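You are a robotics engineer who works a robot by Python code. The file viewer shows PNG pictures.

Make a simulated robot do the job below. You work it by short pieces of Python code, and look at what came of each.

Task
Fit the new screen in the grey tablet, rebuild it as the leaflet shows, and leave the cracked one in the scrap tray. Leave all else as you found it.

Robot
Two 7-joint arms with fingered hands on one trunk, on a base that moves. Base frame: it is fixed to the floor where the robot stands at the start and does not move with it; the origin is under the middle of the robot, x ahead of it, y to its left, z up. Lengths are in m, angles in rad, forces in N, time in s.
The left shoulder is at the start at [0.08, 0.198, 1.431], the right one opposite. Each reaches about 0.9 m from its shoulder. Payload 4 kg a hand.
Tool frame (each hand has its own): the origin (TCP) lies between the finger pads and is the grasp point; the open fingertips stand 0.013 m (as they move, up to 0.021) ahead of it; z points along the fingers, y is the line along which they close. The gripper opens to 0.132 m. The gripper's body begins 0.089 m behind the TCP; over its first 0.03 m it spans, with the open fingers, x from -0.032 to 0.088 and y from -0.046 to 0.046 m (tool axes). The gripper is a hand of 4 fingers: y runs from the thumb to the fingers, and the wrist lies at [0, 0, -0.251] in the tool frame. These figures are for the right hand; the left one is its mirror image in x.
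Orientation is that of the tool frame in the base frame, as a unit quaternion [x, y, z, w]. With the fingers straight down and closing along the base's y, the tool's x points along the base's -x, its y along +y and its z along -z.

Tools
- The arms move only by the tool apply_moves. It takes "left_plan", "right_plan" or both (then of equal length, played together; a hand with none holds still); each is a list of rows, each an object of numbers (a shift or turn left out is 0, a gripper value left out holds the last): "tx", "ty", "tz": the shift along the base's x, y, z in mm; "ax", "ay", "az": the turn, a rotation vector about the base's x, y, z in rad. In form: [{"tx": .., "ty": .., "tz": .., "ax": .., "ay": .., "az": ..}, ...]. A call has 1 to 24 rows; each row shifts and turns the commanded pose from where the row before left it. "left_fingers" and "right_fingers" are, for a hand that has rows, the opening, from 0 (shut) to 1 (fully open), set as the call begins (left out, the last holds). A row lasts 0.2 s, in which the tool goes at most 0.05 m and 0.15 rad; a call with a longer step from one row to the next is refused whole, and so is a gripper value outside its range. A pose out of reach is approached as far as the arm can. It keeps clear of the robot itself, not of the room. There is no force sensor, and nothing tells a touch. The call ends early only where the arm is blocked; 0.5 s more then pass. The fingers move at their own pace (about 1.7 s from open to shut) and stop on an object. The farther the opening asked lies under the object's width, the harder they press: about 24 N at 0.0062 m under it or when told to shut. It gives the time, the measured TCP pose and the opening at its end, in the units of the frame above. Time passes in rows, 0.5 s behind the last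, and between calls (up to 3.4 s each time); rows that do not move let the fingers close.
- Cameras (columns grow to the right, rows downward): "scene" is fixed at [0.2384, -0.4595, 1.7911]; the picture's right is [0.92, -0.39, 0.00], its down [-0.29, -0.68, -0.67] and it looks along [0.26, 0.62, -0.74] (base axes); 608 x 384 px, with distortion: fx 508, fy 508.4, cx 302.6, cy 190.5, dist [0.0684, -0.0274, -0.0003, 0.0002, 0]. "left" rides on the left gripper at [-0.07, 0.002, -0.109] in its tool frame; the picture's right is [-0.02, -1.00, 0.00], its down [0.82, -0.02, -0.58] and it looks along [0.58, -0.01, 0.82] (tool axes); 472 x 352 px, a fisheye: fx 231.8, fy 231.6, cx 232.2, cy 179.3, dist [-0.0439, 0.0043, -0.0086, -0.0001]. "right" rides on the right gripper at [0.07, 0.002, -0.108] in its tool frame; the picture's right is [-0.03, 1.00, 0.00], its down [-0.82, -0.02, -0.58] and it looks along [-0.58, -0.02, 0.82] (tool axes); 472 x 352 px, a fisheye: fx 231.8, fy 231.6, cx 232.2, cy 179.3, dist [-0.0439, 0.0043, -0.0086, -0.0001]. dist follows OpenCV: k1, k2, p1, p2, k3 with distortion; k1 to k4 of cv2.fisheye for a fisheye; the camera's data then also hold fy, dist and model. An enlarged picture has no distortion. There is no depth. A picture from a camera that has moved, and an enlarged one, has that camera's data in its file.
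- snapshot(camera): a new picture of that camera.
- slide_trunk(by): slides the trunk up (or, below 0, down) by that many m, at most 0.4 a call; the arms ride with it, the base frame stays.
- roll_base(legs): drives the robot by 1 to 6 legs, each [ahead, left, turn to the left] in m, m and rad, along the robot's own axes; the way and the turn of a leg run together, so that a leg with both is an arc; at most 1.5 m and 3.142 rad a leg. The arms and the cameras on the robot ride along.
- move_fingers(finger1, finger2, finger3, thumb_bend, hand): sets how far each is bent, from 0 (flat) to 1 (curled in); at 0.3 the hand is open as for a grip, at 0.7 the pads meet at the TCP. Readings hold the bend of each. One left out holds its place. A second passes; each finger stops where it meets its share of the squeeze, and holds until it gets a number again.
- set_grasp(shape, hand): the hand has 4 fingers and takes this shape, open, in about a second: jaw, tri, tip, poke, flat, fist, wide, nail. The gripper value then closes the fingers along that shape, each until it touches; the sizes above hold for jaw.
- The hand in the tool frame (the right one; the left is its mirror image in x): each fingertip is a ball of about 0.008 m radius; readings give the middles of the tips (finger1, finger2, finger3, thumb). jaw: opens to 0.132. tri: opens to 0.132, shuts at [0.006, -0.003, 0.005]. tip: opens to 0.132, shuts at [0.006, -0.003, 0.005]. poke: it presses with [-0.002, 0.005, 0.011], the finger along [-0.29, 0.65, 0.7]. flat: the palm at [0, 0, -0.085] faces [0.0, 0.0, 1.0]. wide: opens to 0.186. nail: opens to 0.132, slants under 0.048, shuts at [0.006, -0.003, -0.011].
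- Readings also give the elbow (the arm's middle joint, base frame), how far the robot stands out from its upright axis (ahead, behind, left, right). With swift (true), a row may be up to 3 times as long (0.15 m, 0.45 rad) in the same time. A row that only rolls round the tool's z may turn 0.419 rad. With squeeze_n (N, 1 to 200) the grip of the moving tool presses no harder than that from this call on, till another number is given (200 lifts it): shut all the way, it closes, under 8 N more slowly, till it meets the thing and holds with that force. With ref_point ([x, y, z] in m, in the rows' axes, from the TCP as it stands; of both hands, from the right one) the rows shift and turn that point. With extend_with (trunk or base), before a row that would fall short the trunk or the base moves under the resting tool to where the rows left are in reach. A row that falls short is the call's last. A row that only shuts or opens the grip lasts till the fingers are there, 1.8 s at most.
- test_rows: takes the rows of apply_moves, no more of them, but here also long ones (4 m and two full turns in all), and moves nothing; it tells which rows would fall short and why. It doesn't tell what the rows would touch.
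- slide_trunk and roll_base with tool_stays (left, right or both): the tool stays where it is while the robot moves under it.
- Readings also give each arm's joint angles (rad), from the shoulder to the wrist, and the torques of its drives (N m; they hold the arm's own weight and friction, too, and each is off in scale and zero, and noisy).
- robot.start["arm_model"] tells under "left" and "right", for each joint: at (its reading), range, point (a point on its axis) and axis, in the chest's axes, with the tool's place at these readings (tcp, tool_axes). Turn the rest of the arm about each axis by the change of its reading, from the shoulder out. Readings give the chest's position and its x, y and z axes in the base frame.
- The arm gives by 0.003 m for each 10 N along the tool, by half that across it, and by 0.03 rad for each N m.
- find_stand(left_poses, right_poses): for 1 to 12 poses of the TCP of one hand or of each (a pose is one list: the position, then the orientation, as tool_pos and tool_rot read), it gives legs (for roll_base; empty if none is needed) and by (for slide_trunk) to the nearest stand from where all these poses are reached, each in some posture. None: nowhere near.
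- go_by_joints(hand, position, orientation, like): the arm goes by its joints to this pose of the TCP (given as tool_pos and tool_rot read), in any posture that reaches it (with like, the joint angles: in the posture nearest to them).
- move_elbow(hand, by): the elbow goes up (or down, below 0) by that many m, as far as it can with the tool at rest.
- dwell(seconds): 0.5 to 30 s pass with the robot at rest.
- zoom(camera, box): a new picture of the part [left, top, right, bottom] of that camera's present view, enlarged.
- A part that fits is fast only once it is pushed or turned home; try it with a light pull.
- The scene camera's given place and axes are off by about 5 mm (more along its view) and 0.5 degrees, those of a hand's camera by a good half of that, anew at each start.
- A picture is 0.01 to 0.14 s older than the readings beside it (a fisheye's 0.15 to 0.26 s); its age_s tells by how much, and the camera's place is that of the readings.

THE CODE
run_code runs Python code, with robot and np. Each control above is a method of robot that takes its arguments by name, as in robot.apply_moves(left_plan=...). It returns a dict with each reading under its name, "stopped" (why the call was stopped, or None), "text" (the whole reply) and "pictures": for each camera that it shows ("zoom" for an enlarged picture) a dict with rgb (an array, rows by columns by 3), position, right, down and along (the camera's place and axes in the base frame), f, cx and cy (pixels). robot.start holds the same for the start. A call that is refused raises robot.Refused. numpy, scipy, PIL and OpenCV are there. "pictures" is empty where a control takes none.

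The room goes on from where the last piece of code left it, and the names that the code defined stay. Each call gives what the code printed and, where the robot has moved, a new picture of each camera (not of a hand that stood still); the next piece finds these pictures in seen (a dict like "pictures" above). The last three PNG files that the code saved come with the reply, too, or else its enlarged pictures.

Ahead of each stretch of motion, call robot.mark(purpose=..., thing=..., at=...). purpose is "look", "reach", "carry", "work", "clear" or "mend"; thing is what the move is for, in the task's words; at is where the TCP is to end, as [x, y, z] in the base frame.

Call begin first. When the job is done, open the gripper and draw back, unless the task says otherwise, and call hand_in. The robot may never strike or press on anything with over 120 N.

Request:
begin()

```text
The code runs in /workdir/runs/start0.
time: 0.0
left_tool_pos: [0.2886, 0.3564, 0.9271]
left_tool_rot: [-0.001, 1.0, 0.0, 0.0]
left_grip_width: 0.1318
left_shape: jaw
left_bend: [0.3, 0.3, 0.3, 0.3]
left_fingertips: [[-0.0181, 0.0741, 0.0053], [0.018, 0.0743, 0.0047], [0.0175, -0.0742, 0.0049], [-0.0188, -0.0738, 0.0045]]
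left_joint angles: [0.648, -0.712, 0.897, 1.614, 0.812, -2.257, 1.735]
left_joint torques: [0.1, 3.15, 8.72, 6.51, 0.04, -0.19, 0.07]
left_elbow: [0.0462, 0.1705, 1.1435]
right_tool_pos: [0.3182, 0.0013, 0.9925]
right_tool_rot: [-0.001, 1.0, 0.0, 0.0]
right_grip_width: 0.1318
right_shape: jaw
right_bend: [0.3, 0.3, 0.3, 0.3]
right_fingertips: [[0.0173, 0.0734, 0.005], [-0.0184, 0.0743, 0.0047], [-0.0176, -0.0736, 0.0052], [0.018, -0.0737, 0.0047]]
right_joint angles: [-0.698, -0.632, 1.131, 1.456, 1.023, -2.55, 0.148]
right_joint torques: [-0.14, 4.19, 16.5, 8.42, -0.08, 0.02, -0.04]
right_elbow: [0.0913, -0.1891, 1.1662]
trunk travel left (down, up): [-0.84, 0.0]
robot x, y, heading: [0.0046, 0.0046, 0.004]
stands out: [0.384, 0.275, 0.44, 0.344]
chest position: [0.0012, 0.0004, 1.4311]
chest axes: [[1.0, 0.0, -0.0007], [0.0, 1.0, -0.0005], [0.0007, 0.0005, 1.0]]
at 0 s; pictures: scene, right, left
```

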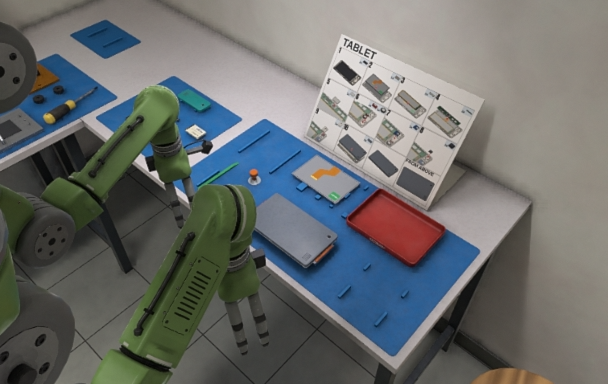

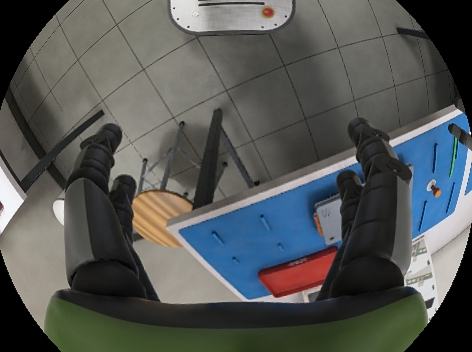

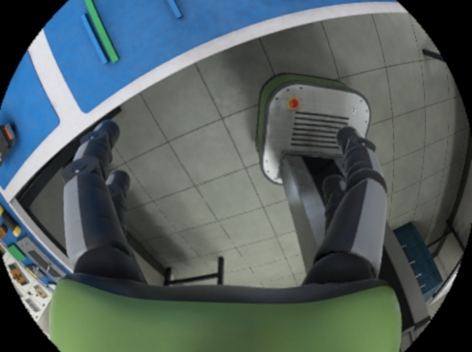

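```python
from PIL import Image
import cv2
def save(p,name,scale=1):
    im=Image.fromarray(p['rgb'])
    if scale!=1: im=im.resize((int(im.width*scale),int(im.height*scale)),Image.LANCZOS)
    im.save(name)
z=robot.zoom(camera='scene',box=[300,25,495,215]); print(z['text']); print(z['pictures']['zoom']['rgb'].shape)
save(z['pictures']['zoom'],'a.png',2)
z=robot.zoom(camera='scene',box=[180,110,380,280]);save(z['pictures']['zoom'],'b.png',2)
z=robot.zoom(camera='scene',box=[300,170,500,340]);save(z['pictures']['zoom'],'c.png',2)
print(robot.start.keys())
print({k:v for k,v in robot.start['pictures']['scene'].items() if k!='rgb'})
print(robot.start['arm_model'])
```

```text
2.04 times; it has an f, cx and cy of its own
(384, 608, 3)
dict_keys(['stopped', 'text', 'time', 'left_tool_pos', 'left_tool_rot', 'left_grip_width', 'left_shape', 'left_bend', 'left_fingertips', 'left_joint angles', 'left_joint torques', 'left_elbow', 'right_tool_pos', 'right_tool_rot', 'right_grip_width', 'right_shape', 'right_bend', 'right_fingertips', 'right_joint angles', 'right_joint torques', 'right_elbow', 'trunk travel left (down, up)', 'robot x, y, heading', 'stands out', 'chest position', 'chest axes', 'pictures', 'arm_model'])
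{'position': array([ 0.2384, -0.4595,  1.7911]), 'right': array([ 0.9216, -0.3881,  0.    ]), 'down': array([-0.287 , -0.6817, -0.6729]), 'along': array([ 0.2611,  0.6202, -0.7397]), 'f': 508.0, 'cx': 302.6, 'cy': 190.5, 'fy': 508.4, 'dist': array([ 0.0684, -0.0274, -0.0003,  0.0002,  0.    ]), 'model': 'radial', 'age_s': 0.099}
{'left': {'at': [0.64787, -0.71244, 0.89658, 1.61443, 0.81228, -2.25741, 1.73538], 'range': [[-1.8675, 1.8675], [-1.15192, 2.16421], [-0.45379, 1.65806], [0.03491, 2.56563], [-2.86234, 2.86234], [-2.86234, 2.86234], [-3.00197, 3.00197]], 'point': [[0.0789, 0.1968, 0.1003], [0.079, 0.1968, 0.0003], [-0.0085, 0.1306, -0.1269], [0.0444, 0.1706, -0.2853], [0.1267, 0.233, -0.2983], [0.2879, 0.3549, -0.2513], [0.2879, 0.355, -0.3213]], 'axis': [[-0.0007, -0.0005, 1.0], [0.6034, -0.7974, 0.0], [0.6034, -0.7974, 0.0], [0.6034, -0.7974, 0.0], [-0.7766, -0.5877, -0.2266], [-0.1426, -0.8549, 0.4988], [-0.0008, -0.0014, 1.0]], 'slides': [False, False, False, False, False, False, False], 'tcp': [0.2881, 0.3553, -0.5026], 'tool_axes': [[-1.0, 0.0005, -0.0008], [0.0005, 1.0, 0.0014], [0.0008, 0.0014, -1.0]]}, 'right': {'at': [-0.69778, -0.63268, 1.13028, 1.45578, 1.02241, -2.5501, 0.1487], 'range': [[-1.8675, 1.8675], [-1.15192, 2.16421], [-0.45379, 1.65806], [0.03491, 2.56563], [-2.86234, 2.86234], [-2.86234, 2.86234], [-3.00197, 3.00197]], 'point': [[0.0789, -0.1983, 0.1001], [0.079, -0.1982, 0.0001], [0.003, -0.262, -0.1354], [0.0888, -0.1901, -0.2657], [0.1685, -0.1232, -0.2626], [0.3159, 0.0004, -0.1849], [0.3161, 0.0004, -0.2549]], 'axis': [[0.0007, 0.0005, -1.0], [0.6425, -0.7663, 0.0001], [0.6425, -0.7663, 0.0001], [0.6425, -0.7663, 0.0001], [0.7106, 0.5958, 0.3742], [0.8574, 0.1297, -0.498], [0.0024, 0.0004, -1.0]], 'slides': [False, False, False, False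, False, False, False], 'tcp': [0.3165, 0.0005, -0.4363], 'tool_axes': [[-1.0, -0.0013, -0.0024], [-0.0013, 1.0, 0.0004], [0.0024, 0.0004, -1.0]]}}
at 0 s; pictures: a.png, b.png, c.png
```

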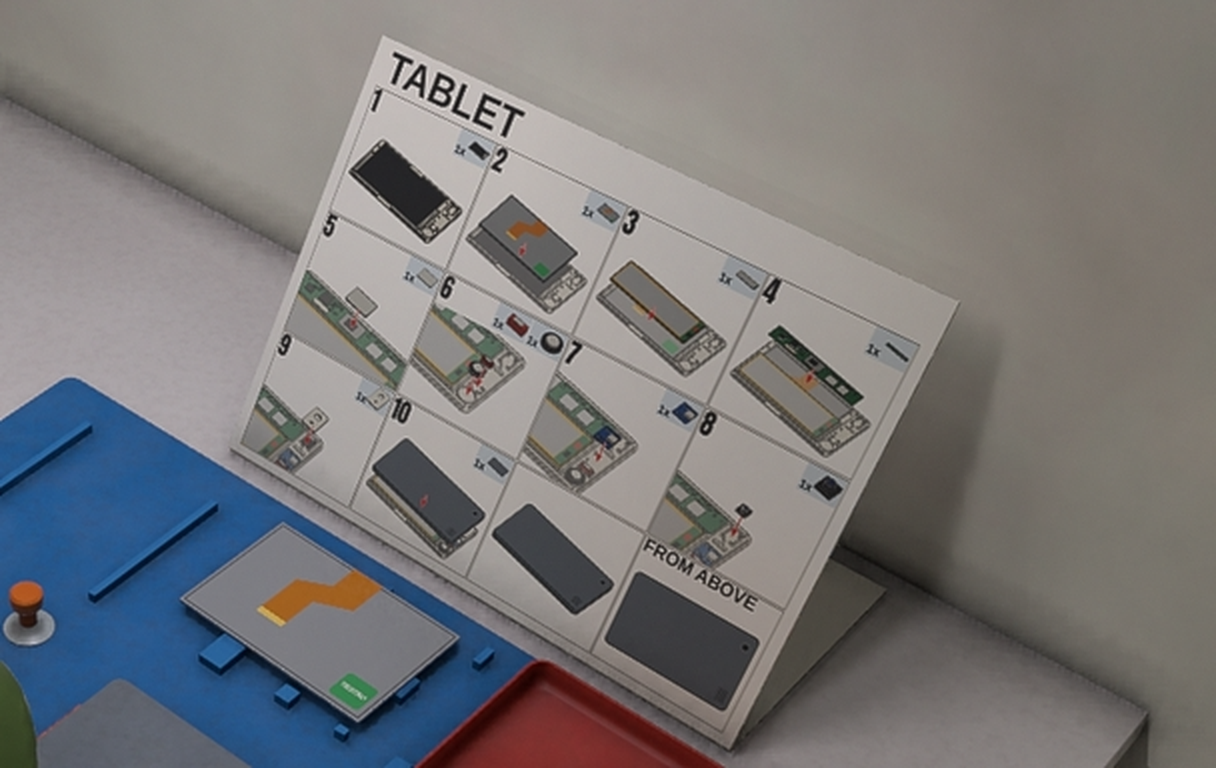

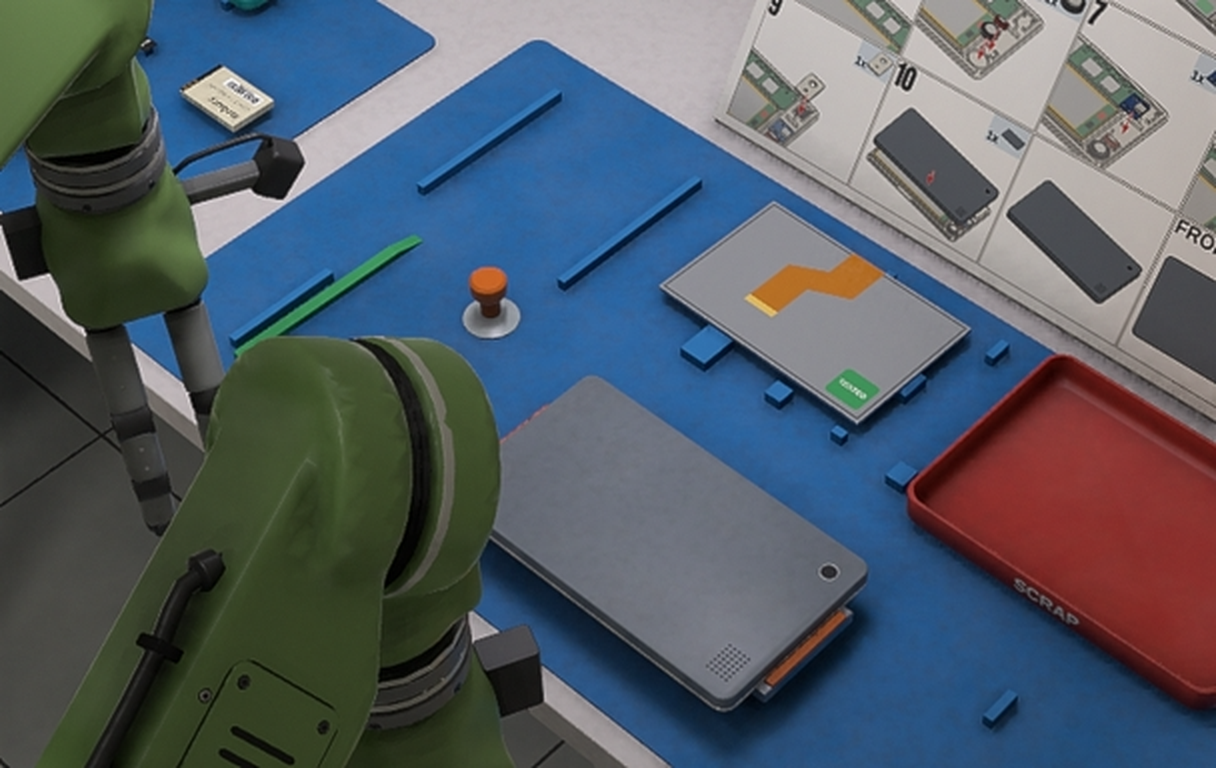

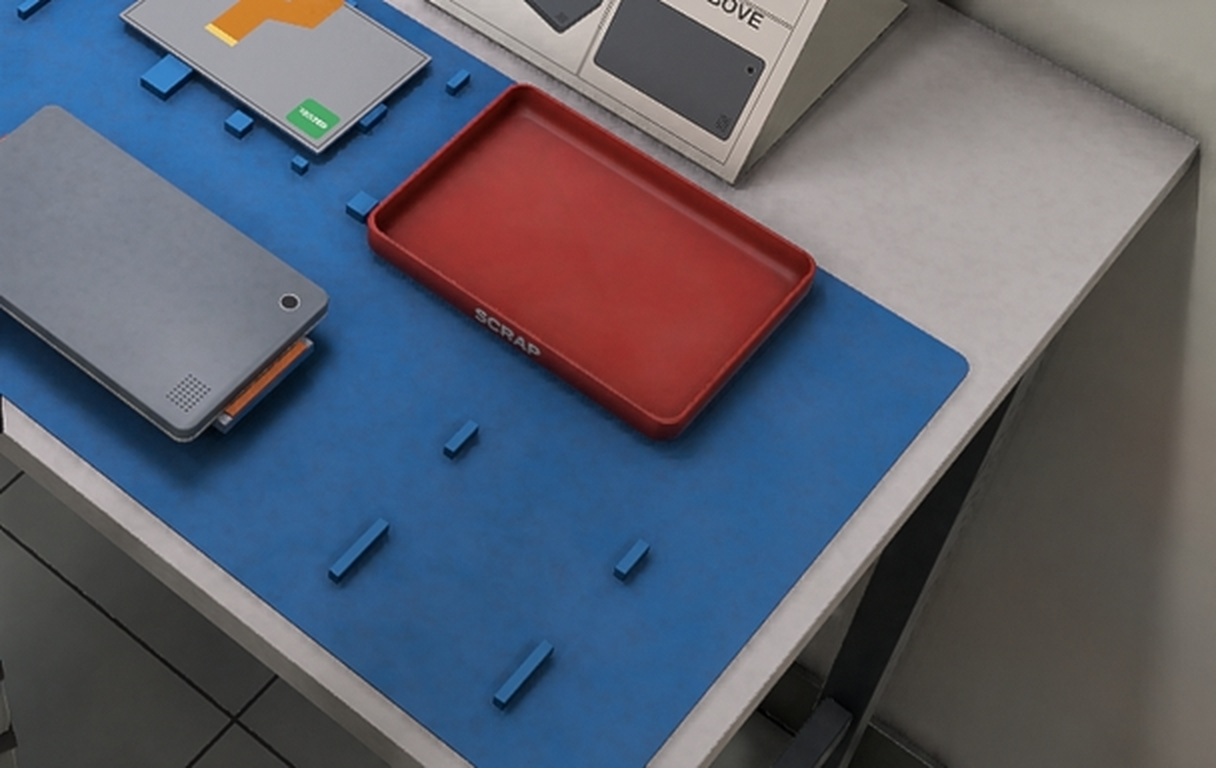

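```python
def zm(cam,box,name=None,scale=2):
    z=robot.zoom(camera=cam,box=[float(b) for b in box]); p=z['pictures']['zoom']
    if name: save(p,name,scale)
    return p
zm('scene',[325,40,425,105],'a.png')
zm('scene',[385,70,485,140],'b.png')
zm('scene',[305,80,405,150],'c.png')
```

```text
at 0 s; pictures: a.png, b.png, c.png
```

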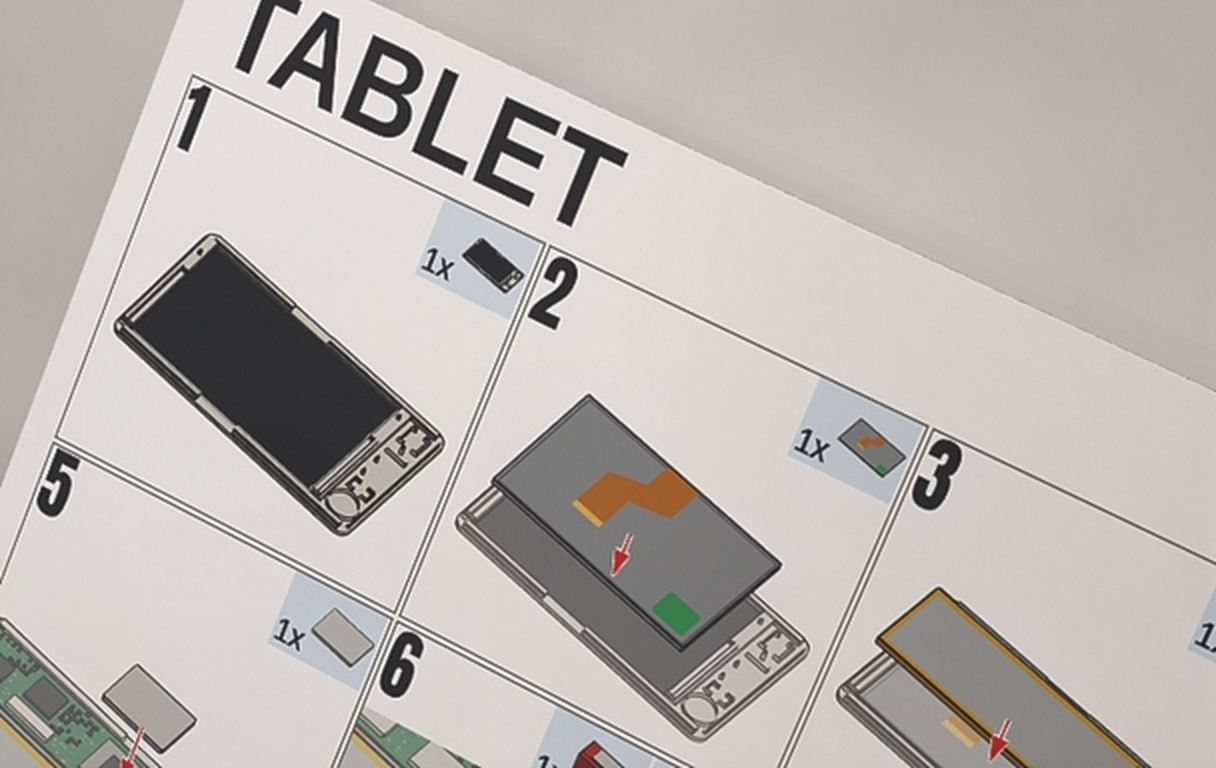

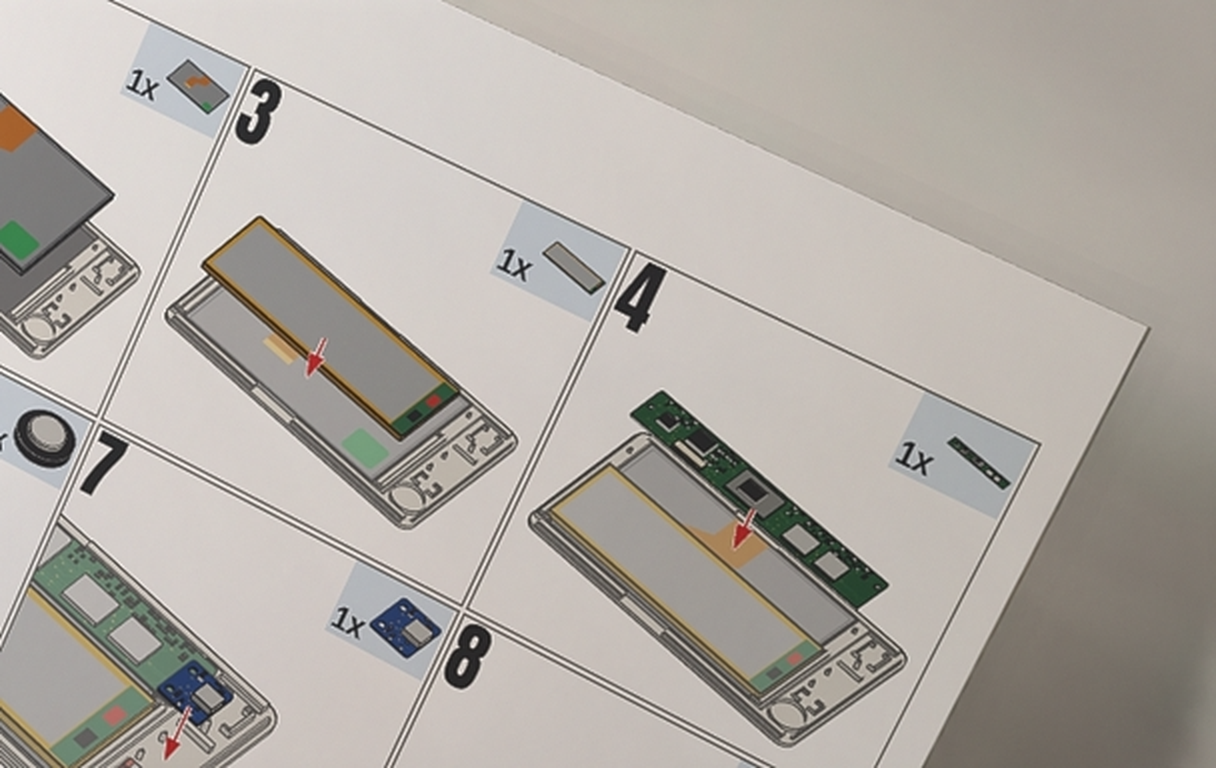

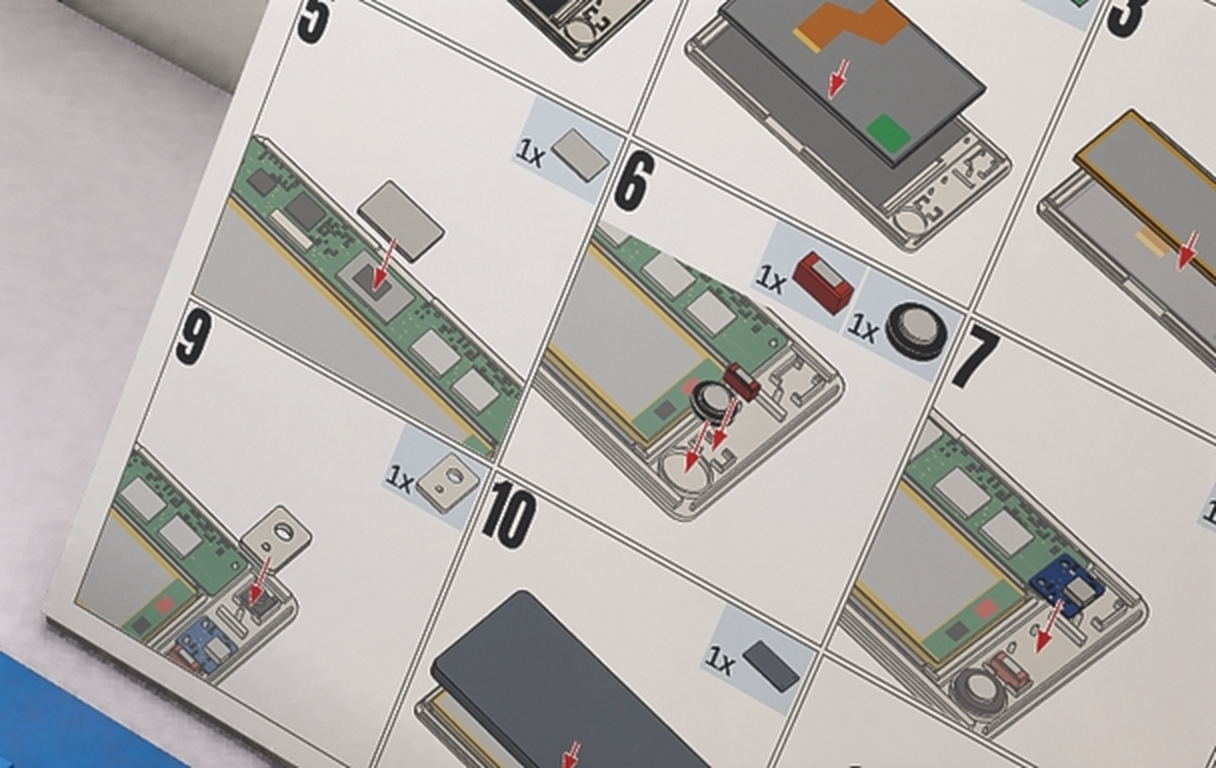

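```python
zm('scene',[370,105,470,175],'a.png')
zm('scene',[325,125,435,200],'b.png')
zm('scene',[245,190,350,275],'c.png')
```

```text
at 0 s; pictures: a.png, b.png, c.png
```

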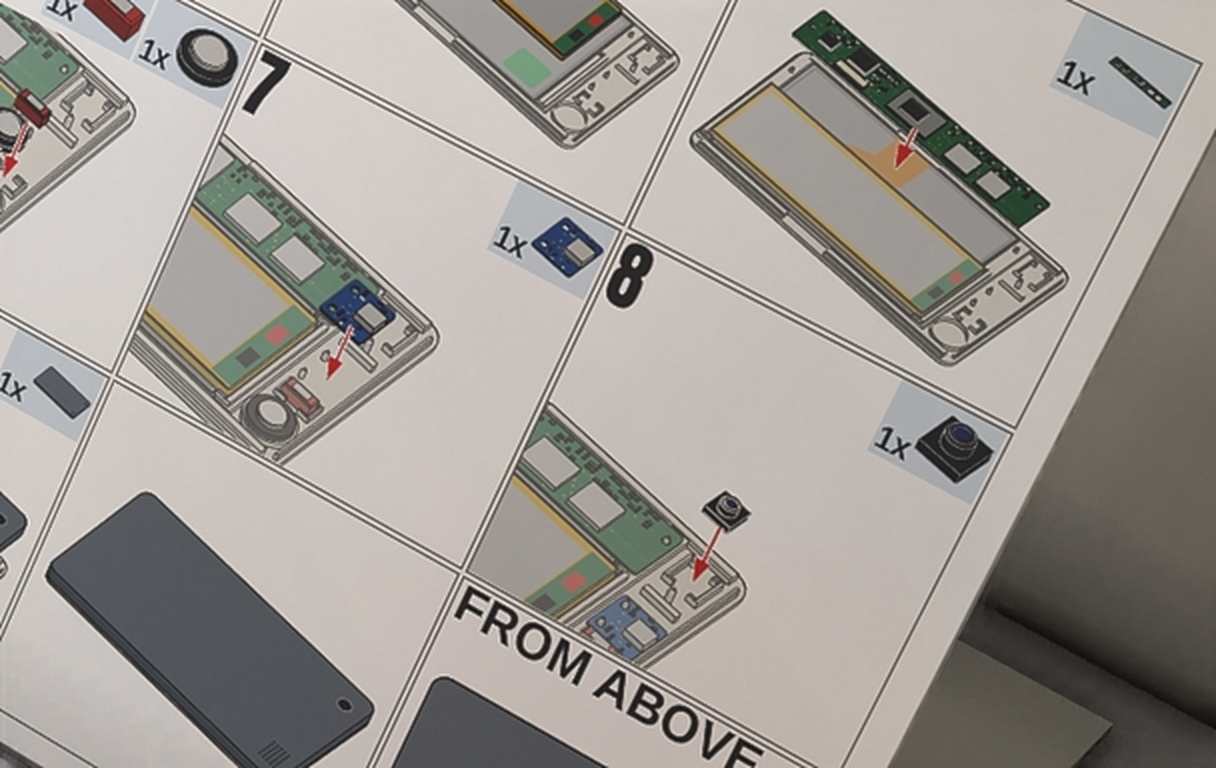

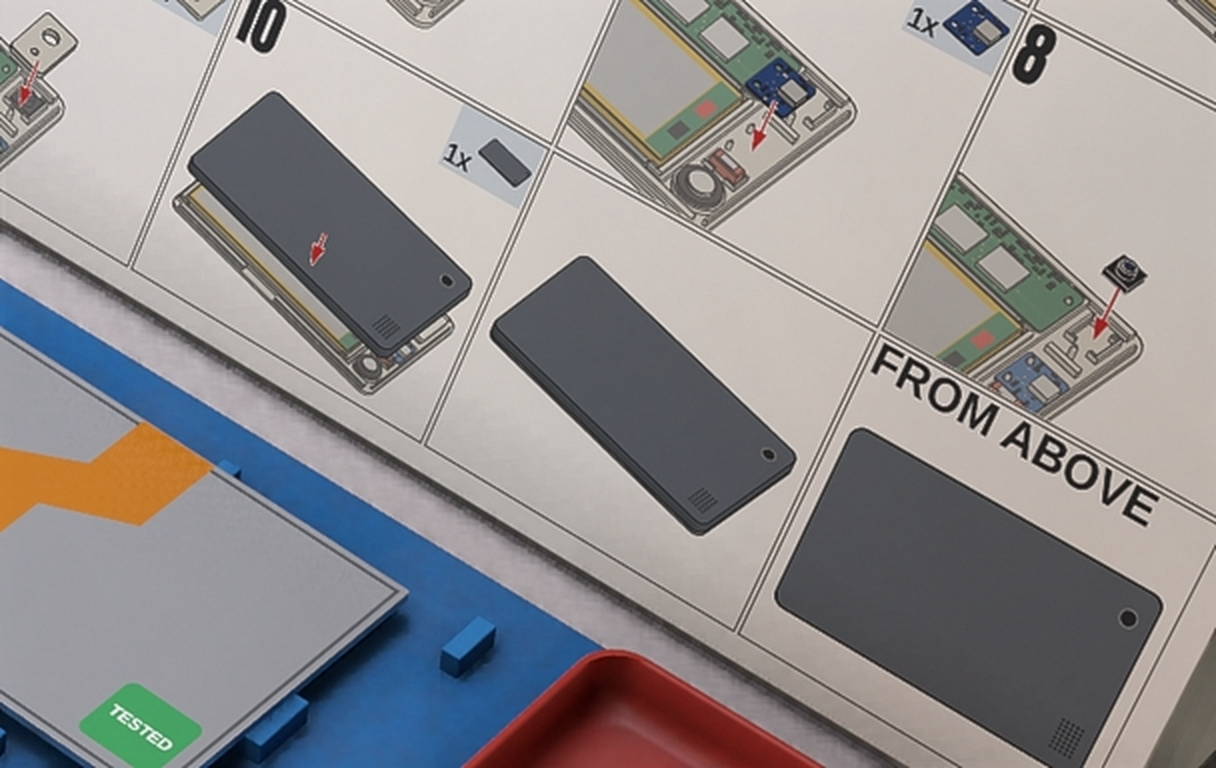

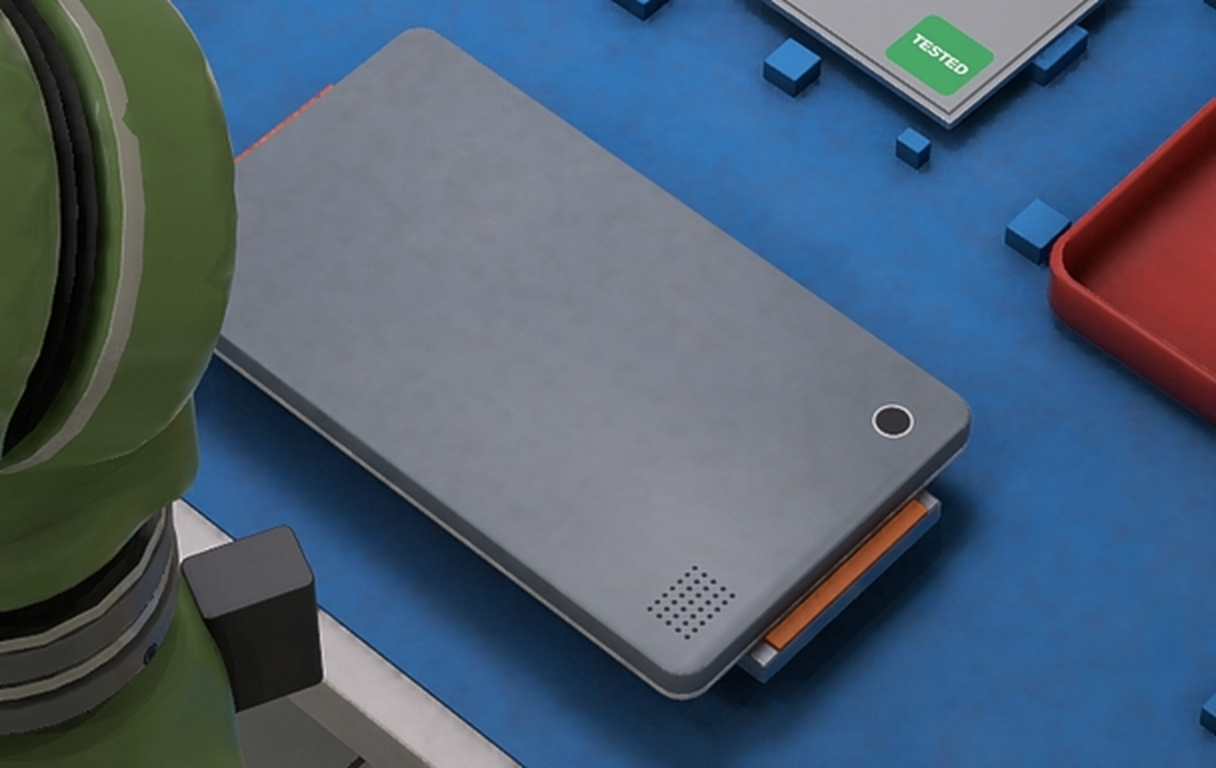

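```python
zm('right',[290,100,472,260],'a.png')
zm('right',[160,190,340,310],'b.png')
zm('scene',[180,120,310,205],'c.png')
for c in ['left','right']:
    print({k:v for k,v in robot.start['pictures'][c].items() if k!='rgb'})
```

```text
{'position': array([0.3587, 0.3587, 1.0348]), 'right': array([ 2.520e-02, -9.997e-01, -6.000e-04]), 'down': array([-0.8158, -0.0209,  0.578 ]), 'along': array([-0.5779, -0.0141, -0.816 ]), 'f': 231.8, 'cx': 232.2, 'cy': 179.3, 'fy': 231.6, 'dist': array([-0.0439,  0.0043, -0.0086, -0.0001]), 'model': 'fisheye', 'age_s': 0.209}
{'position': array([0.2482, 0.002 , 1.1024]), 'right': array([2.240e-02, 9.997e-01, 4.000e-04]), 'down': array([ 0.8156, -0.0185,  0.5782]), 'along': array([ 0.5781, -0.0126, -0.8159]), 'f': 231.8, 'cx': 232.2, 'cy': 179.3, 'fy': 231.6, 'dist': array([-0.0439,  0.0043, -0.0086, -0.0001]), 'model': 'fisheye', 'age_s': 0.206}
at 0 s; pictures: a.png, b.png, c.png
```

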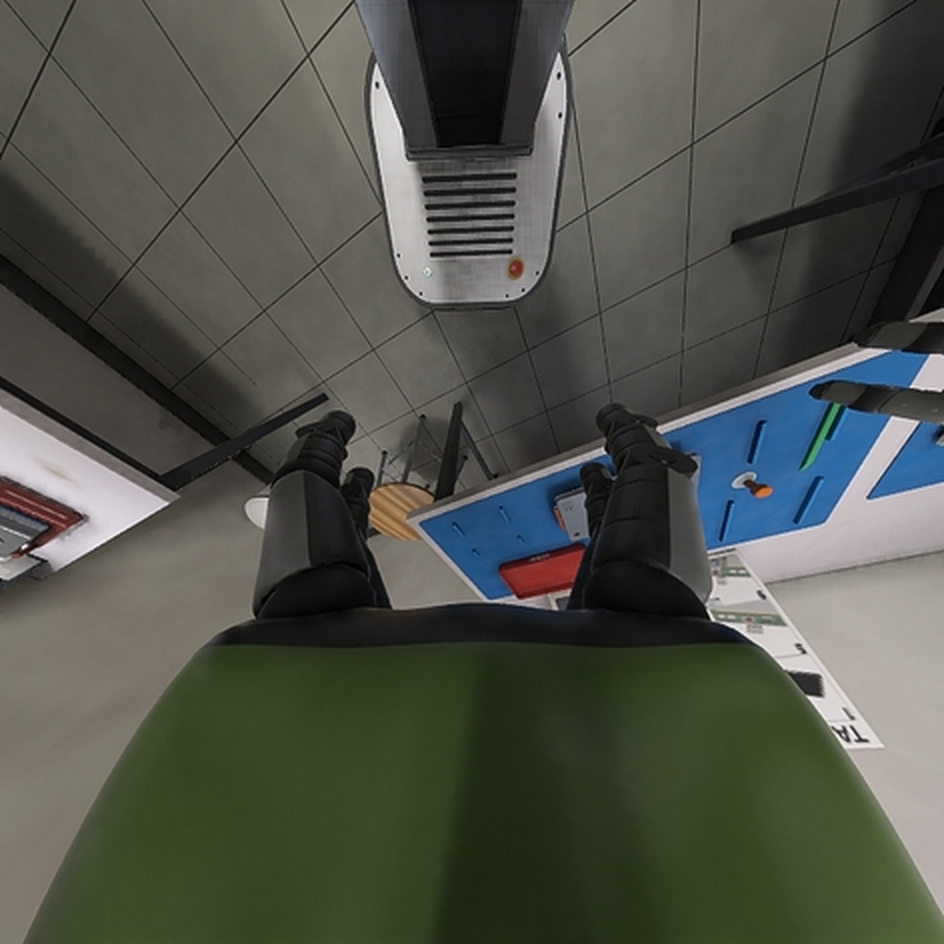

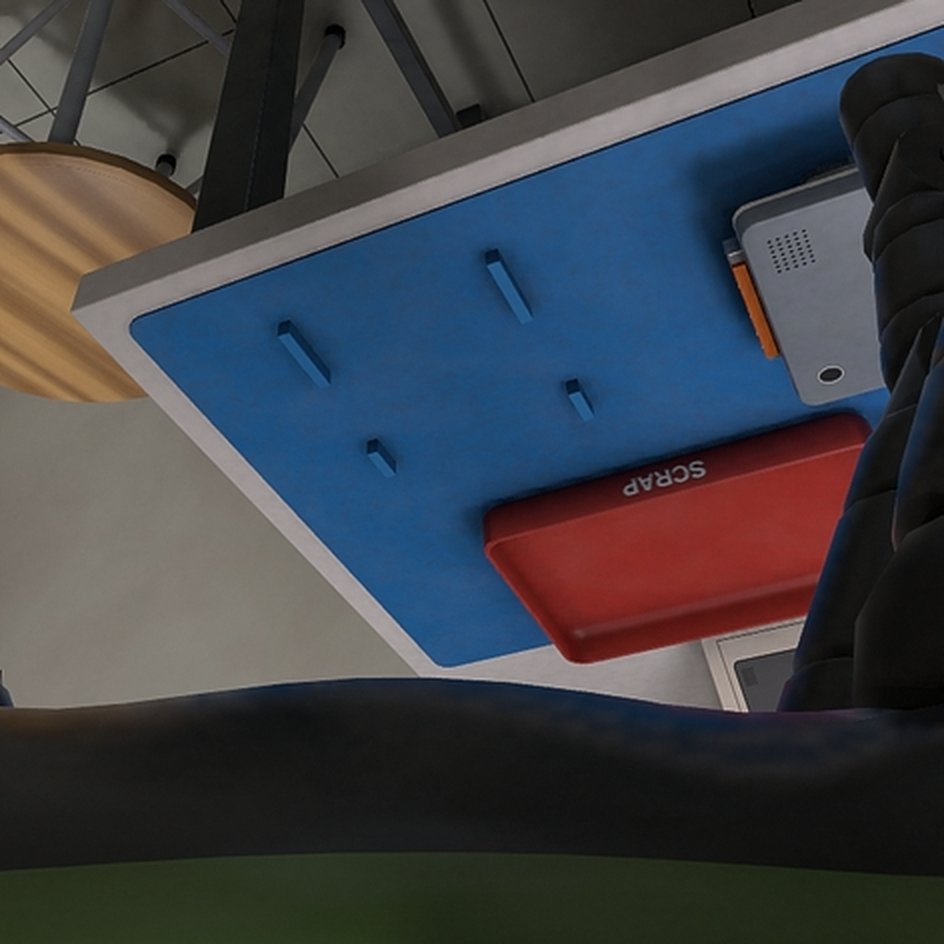

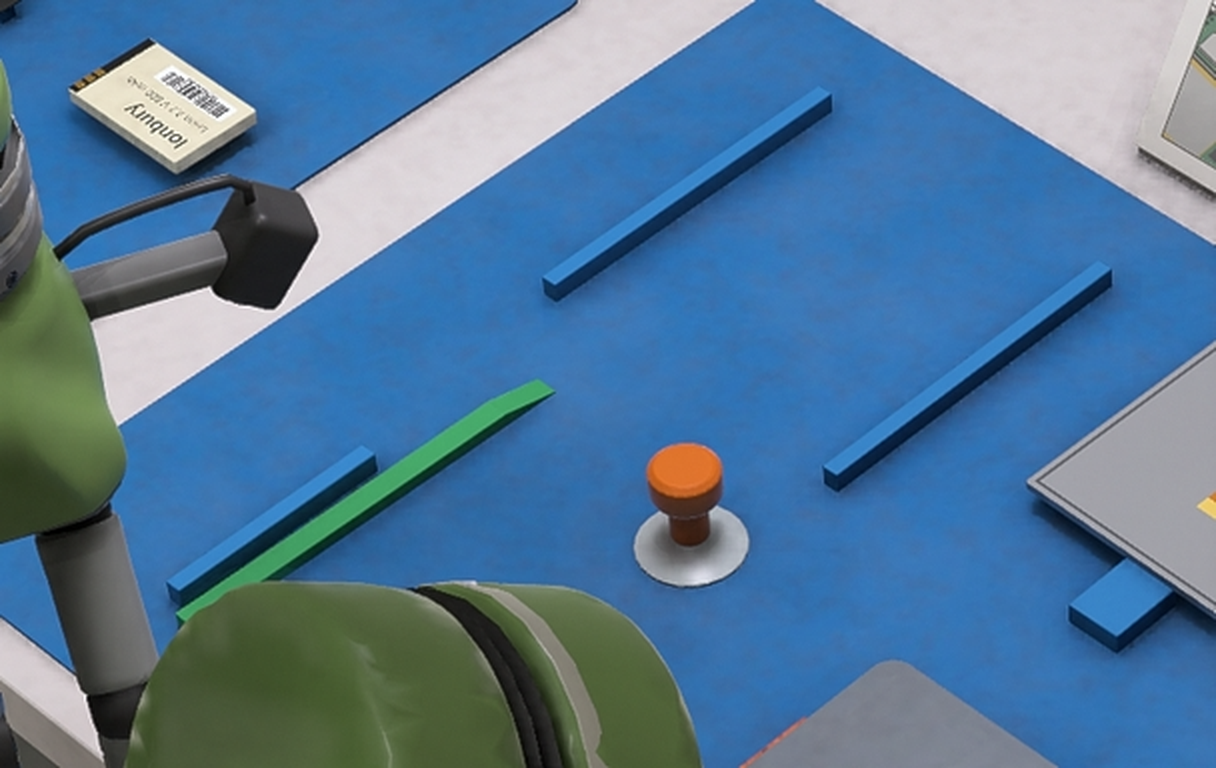

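```python
from scipy.spatial.transform import Rotation as Rot
def ray(p,u,v,s=1):
    u=(u+0.5)/s-0.5; v=(v+0.5)/s-0.5
    fy=p.get('fy',p['f'])
    if 'dist' in p and p.get('model')=='fisheye':
        K=np.array([[p['f'],0,p['cx']],[0,fy,p['cy']],[0,0,1.]])
        x,y=cv2.fisheye.undistortPoints(np.array([[[u,v]]],float),K,np.array(p['dist'],float))[0,0]
    elif 'dist' in p and p['dist'] is not None:
        K=np.array([[p['f'],0,p['cx']],[0,fy,p['cy']],[0,0,1.]])
        x,y=cv2.undistortPoints(np.array([[[u,v]]],float),K,np.array(p['dist'],float))[0,0]
    else:
        x=(u-p['cx'])/p['f']; y=(v-p['cy'])/fy
    d=x*np.array(p['right'])+y*np.array(p['down'])+np.array(p['along'])
    return np.array(p['position'],float),d/np.linalg.norm(d)
def onz(p,u,v,z,s=1):
    o,d=ray(p,u,v,s); return o+d*(z-o[2])/d[2]
def tri(rs):
    A=np.zeros((3,3));b=np.zeros(3)
    for o,d in rs:
        M=np.eye(3)-np.outer(d,d);A+=M;b+=M@o
    X=np.linalg.solve(A,b)
    return X,[float(np.linalg.norm(np.cross(X-o,d))) for o,d in rs]
def proj(p,X,s=1):
    X=np.atleast_2d(np.array(X,float))-np.array(p['position'])
    C=np.stack([X@np.array(p['right']),X@np.array(p['down']),X@np.array(p['along'])],1)
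    fy=p.get('fy',p['f'])
    x=C[:,0]/C[:,2];y=C[:,1]/C[:,2]
    if p.get('model')=='fisheye':
        r=np.hypot(C[:,0],C[:,1]);th=np.arctan2(r,C[:,2]);k=p['dist']
        td=th*(1+k[0]*th**2+k[1]*th**4+k[2]*th**6+k[3]*th**8)
        x=C[:,0]/np.maximum(r,1e-9)*td;y=C[:,1]/np.maximum(r,1e-9)*td
    elif p.get('dist') is not None:
        k1,k2,p1,p2,k3=p['dist'];r2=x*x+y*y;g=1+k1*r2+k2*r2**2+k3*r2**3
        x,y=x*g+2*p1*x*y+p2*(r2+2*x*x),y*g+p1*(r2+2*y*y)+2*p2*x*y
    uv=np.stack([x*p['f']+p['cx'],y*fy+p['cy']],1)
    return (uv+0.5)*s-0.5
np.set_printoptions(precision=4,suppress=True)
R1=zm('right',[160,190,340,310]); S1=zm('scene',[300,170,500,340]); S2=zm('scene',[245,190,350,275])
print({k:v for k,v in R1.items() if k!='rgb'})
print({k:v for k,v in S1.items() if k!='rgb'})
for n,a,b in [('camhole',(830,374),(289,302)),('grille',(791,251),(188,392)),('tablecorner',None,None),('rib1 near top',(491,260),(334,571)),('rib2 near top',(285,331),(498,698)),('rib3',(572,389),(449,449)),('rib4',(373,449),(619,569))]:
    if a: print(n,tri([ray(R1,*a,2),ray(S1,*b,2)]))
```

```text
{'position': array([0.2482, 0.002 , 1.1024]), 'right': array([0.0224, 0.9997, 0.0004]), 'down': array([ 0.8156, -0.0185,  0.5782]), 'along': array([ 0.5781, -0.0126, -0.8159]), 'f': 488.8, 'cx': 182.1, 'cy': 48.7, 'age_s': 0.206}
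{'position': array([ 0.2384, -0.4595,  1.7911]), 'right': array([ 0.9216, -0.3881,  0.    ]), 'down': array([-0.287 , -0.6817, -0.6729]), 'along': array([ 0.2611,  0.6202, -0.7397]), 'f': 1153.9, 'cx': 84.8, 'cy': 46.5, 'age_s': 0.099}
camhole (array([0.5741, 0.1822, 0.8416]), [0.0023524007043543137, 0.002352400704354174])
grille (array([0.5044, 0.1508, 0.8414]), [0.002194152453210275, 0.002194152453210466])
rib1 near top (array([0.5377, 0.0466, 0.8097]), [0.0018212035921850857, 0.0018212035921849347])
rib2 near top (array([ 0.5802, -0.0424,  0.808 ]), [0.002504483995514083, 0.002504483995514282])
rib3 (array([0.6213, 0.0879, 0.8099]), [0.002294555191314581, 0.002294555191314514])
rib4 (array([ 0.6662, -0.005 ,  0.8088]), [0.0023640383728104207, 0.002364038372810489])
at 0 s; pictures: 014_zoom.png, 015_zoom.png, 016_zoom.png
```

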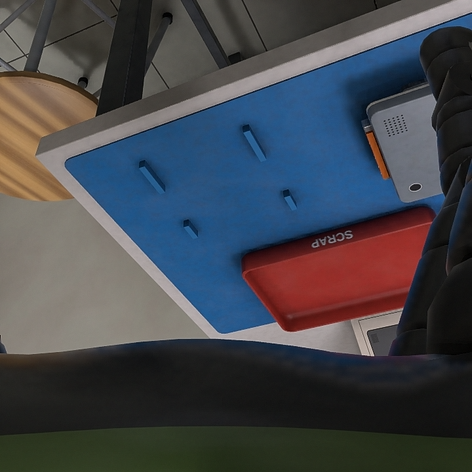

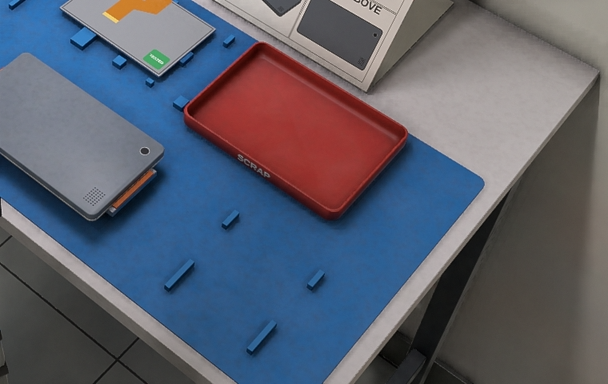

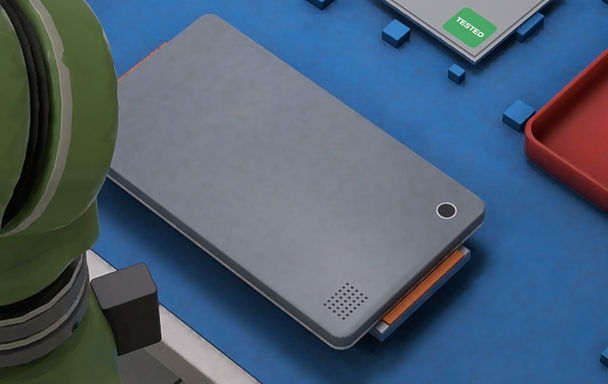

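```python
def ortho(ps,c,ang,w,h,z,res=0.001,name=None,grid=None):
    # image right = bench u axis (to the robot's right), image up = bench v (away from robot)
    eu=np.array([np.sin(ang),-np.cos(ang),0]); ev=np.array([np.cos(ang),np.sin(ang),0])
    W=int(w/res);H=int(h/res)
    uu,vv=np.meshgrid((np.arange(W)-W/2+.5)*res,-(np.arange(H)-H/2+.5)*res)
    P=np.array([c[0],c[1],z])+uu[...,None]*eu+vv[...,None]*ev
    out=np.zeros((H,W,3),np.uint8)
    for p in ps:
        uv=proj(p,P.reshape(-1,3)).reshape(H,W,2).astype(np.float32)
        hh,ww=p['rgb'].shape[:2]
        m=(uv[...,0]>=0)&(uv[...,0]<=ww-1)&(uv[...,1]>=0)&(uv[...,1]<=hh-1)&(((P-p['position'])@p['along'])>0)
        im=cv2.remap(p['rgb'],uv[...,0],uv[...,1],cv2.INTER_CUBIC)
        out[m]=im[m]
    if name: Image.fromarray(out).save(name)
    return out
tiles=[]
for x0 in range(160,500,100):
    for y0 in range(100,370,62):
        tiles.append(zm('scene',[x0,y0,x0+110,min(y0+70,384)]))
S3=zm('scene',[180,120,310,205])
a=onz(S2,216,343,0.838,2);b=onz(S2,668,690,0.838,2);print(a,b,np.arctan2(*(a-b)[[1,0]])-np.pi/2)
a=onz(S2,432,30,0.8415,2);b=onz(S2,962,398,0.8415,2);print(a,b,np.arctan2(*(a-b)[[1,0]])-np.pi/2)
ANG=0.44
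_=ortho(tiles,[0.55,0.28],ANG,0.95,0.55,0.803,0.0007,'a.png')
_=ortho(tiles,[0.50,0.25],ANG,0.3,0.2,0.8415,0.00025,'b.png')
save(robot.start['pictures']['left'],'c.png',2)
```

```text
[0.4223 0.2737 0.838 ] [0.4893 0.1278 0.838 ] 0.4308615452199449
[0.513  0.3519 0.8415] [0.5936 0.179  0.8415] 0.43590420025387777
at 0 s; pictures: a.png, b.png, c.png
```

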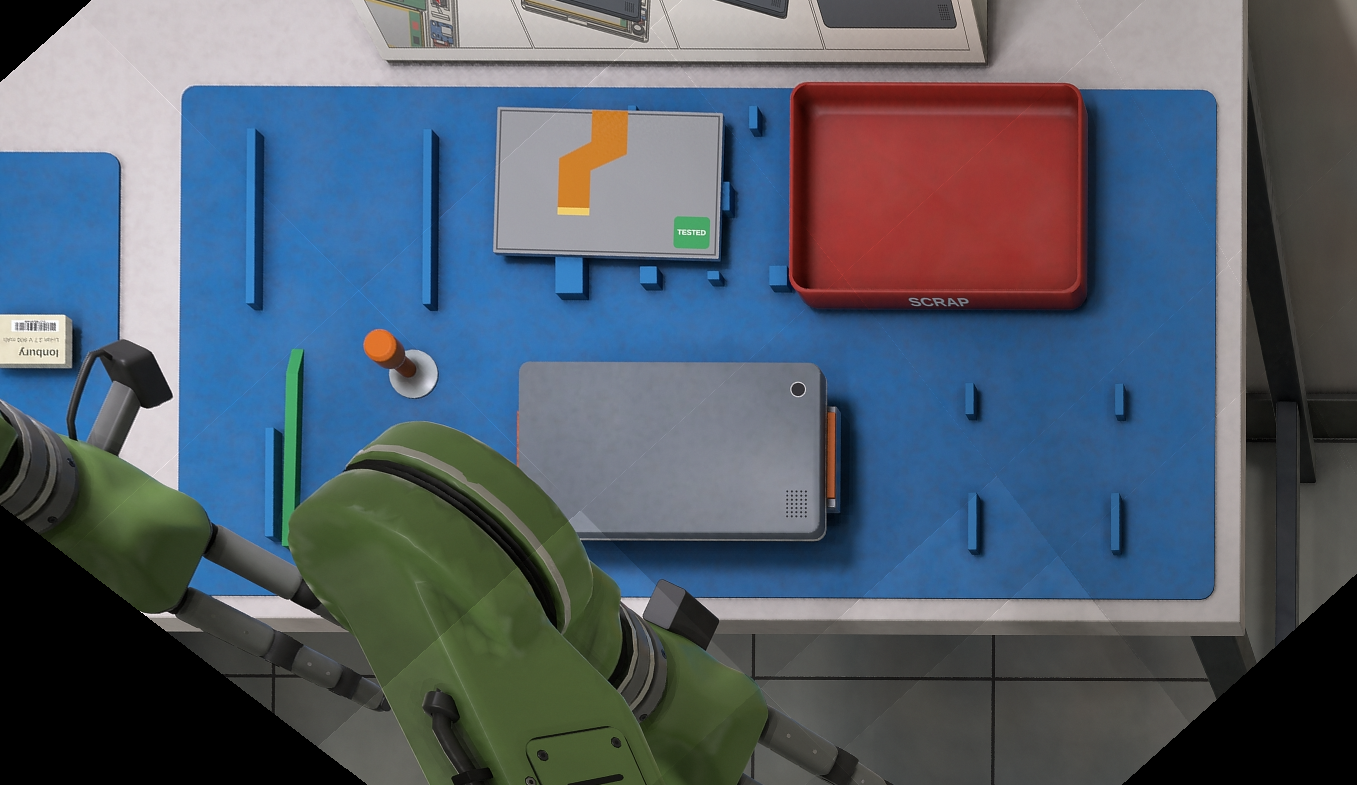

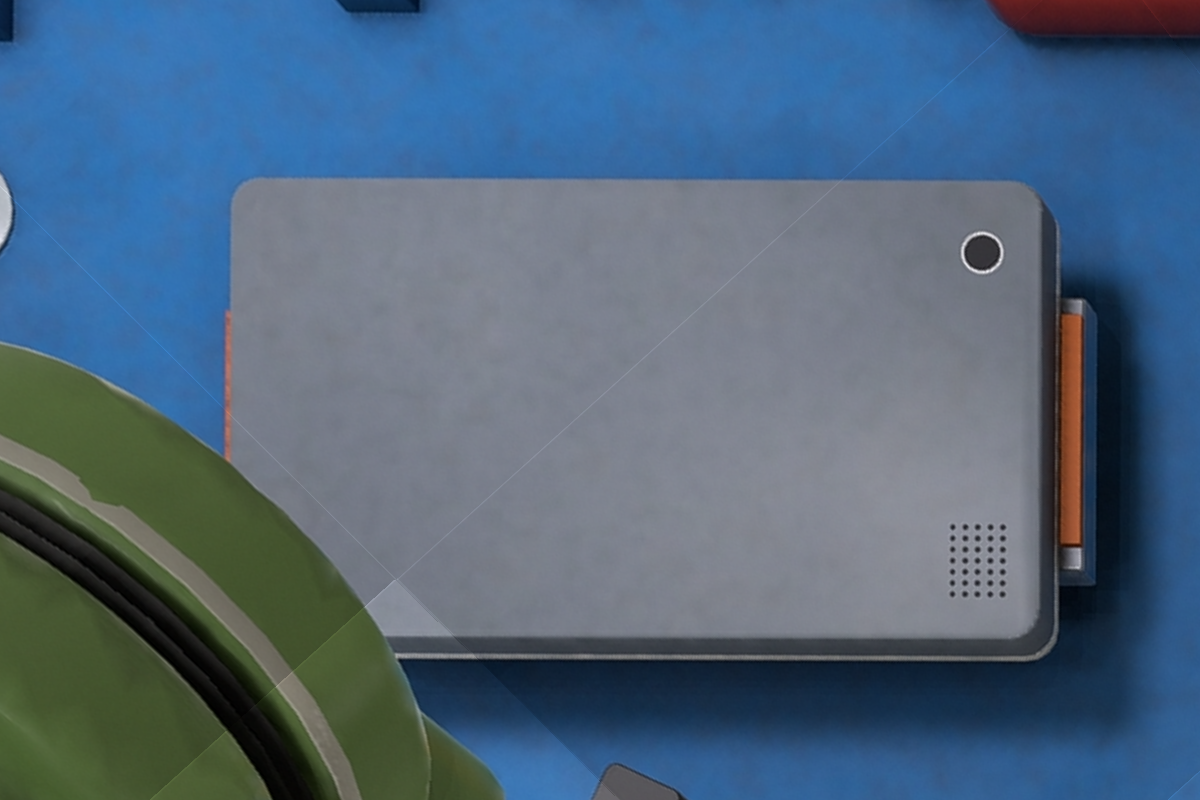

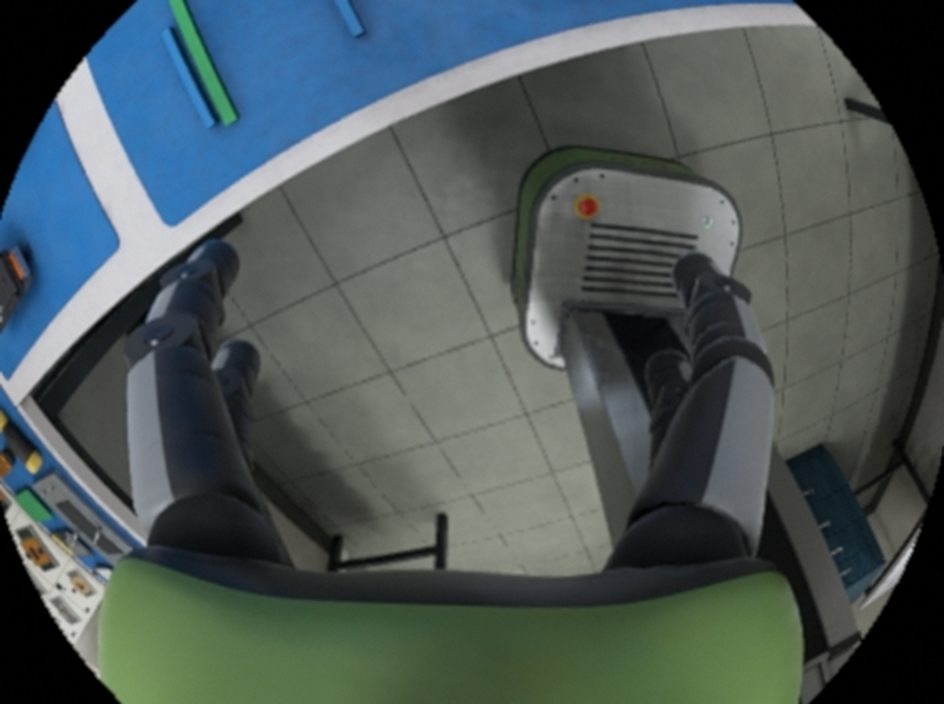

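```python
def big(cam,box,name,scale=3):
    p=zm(cam,box); save(p,name,scale); return p
p=big('scene',[285,228,345,272],'a.png',2); print(p['f'])
p=big('right',[300,185,350,250],'b.png',2); print(p['f'])
p=big('scene',[285,148,375,215],'c.png',2); print(p['f'])
```

```text
4442.9
1438.0
2915.8
at 0 s; pictures: a.png, b.png, c.png
```

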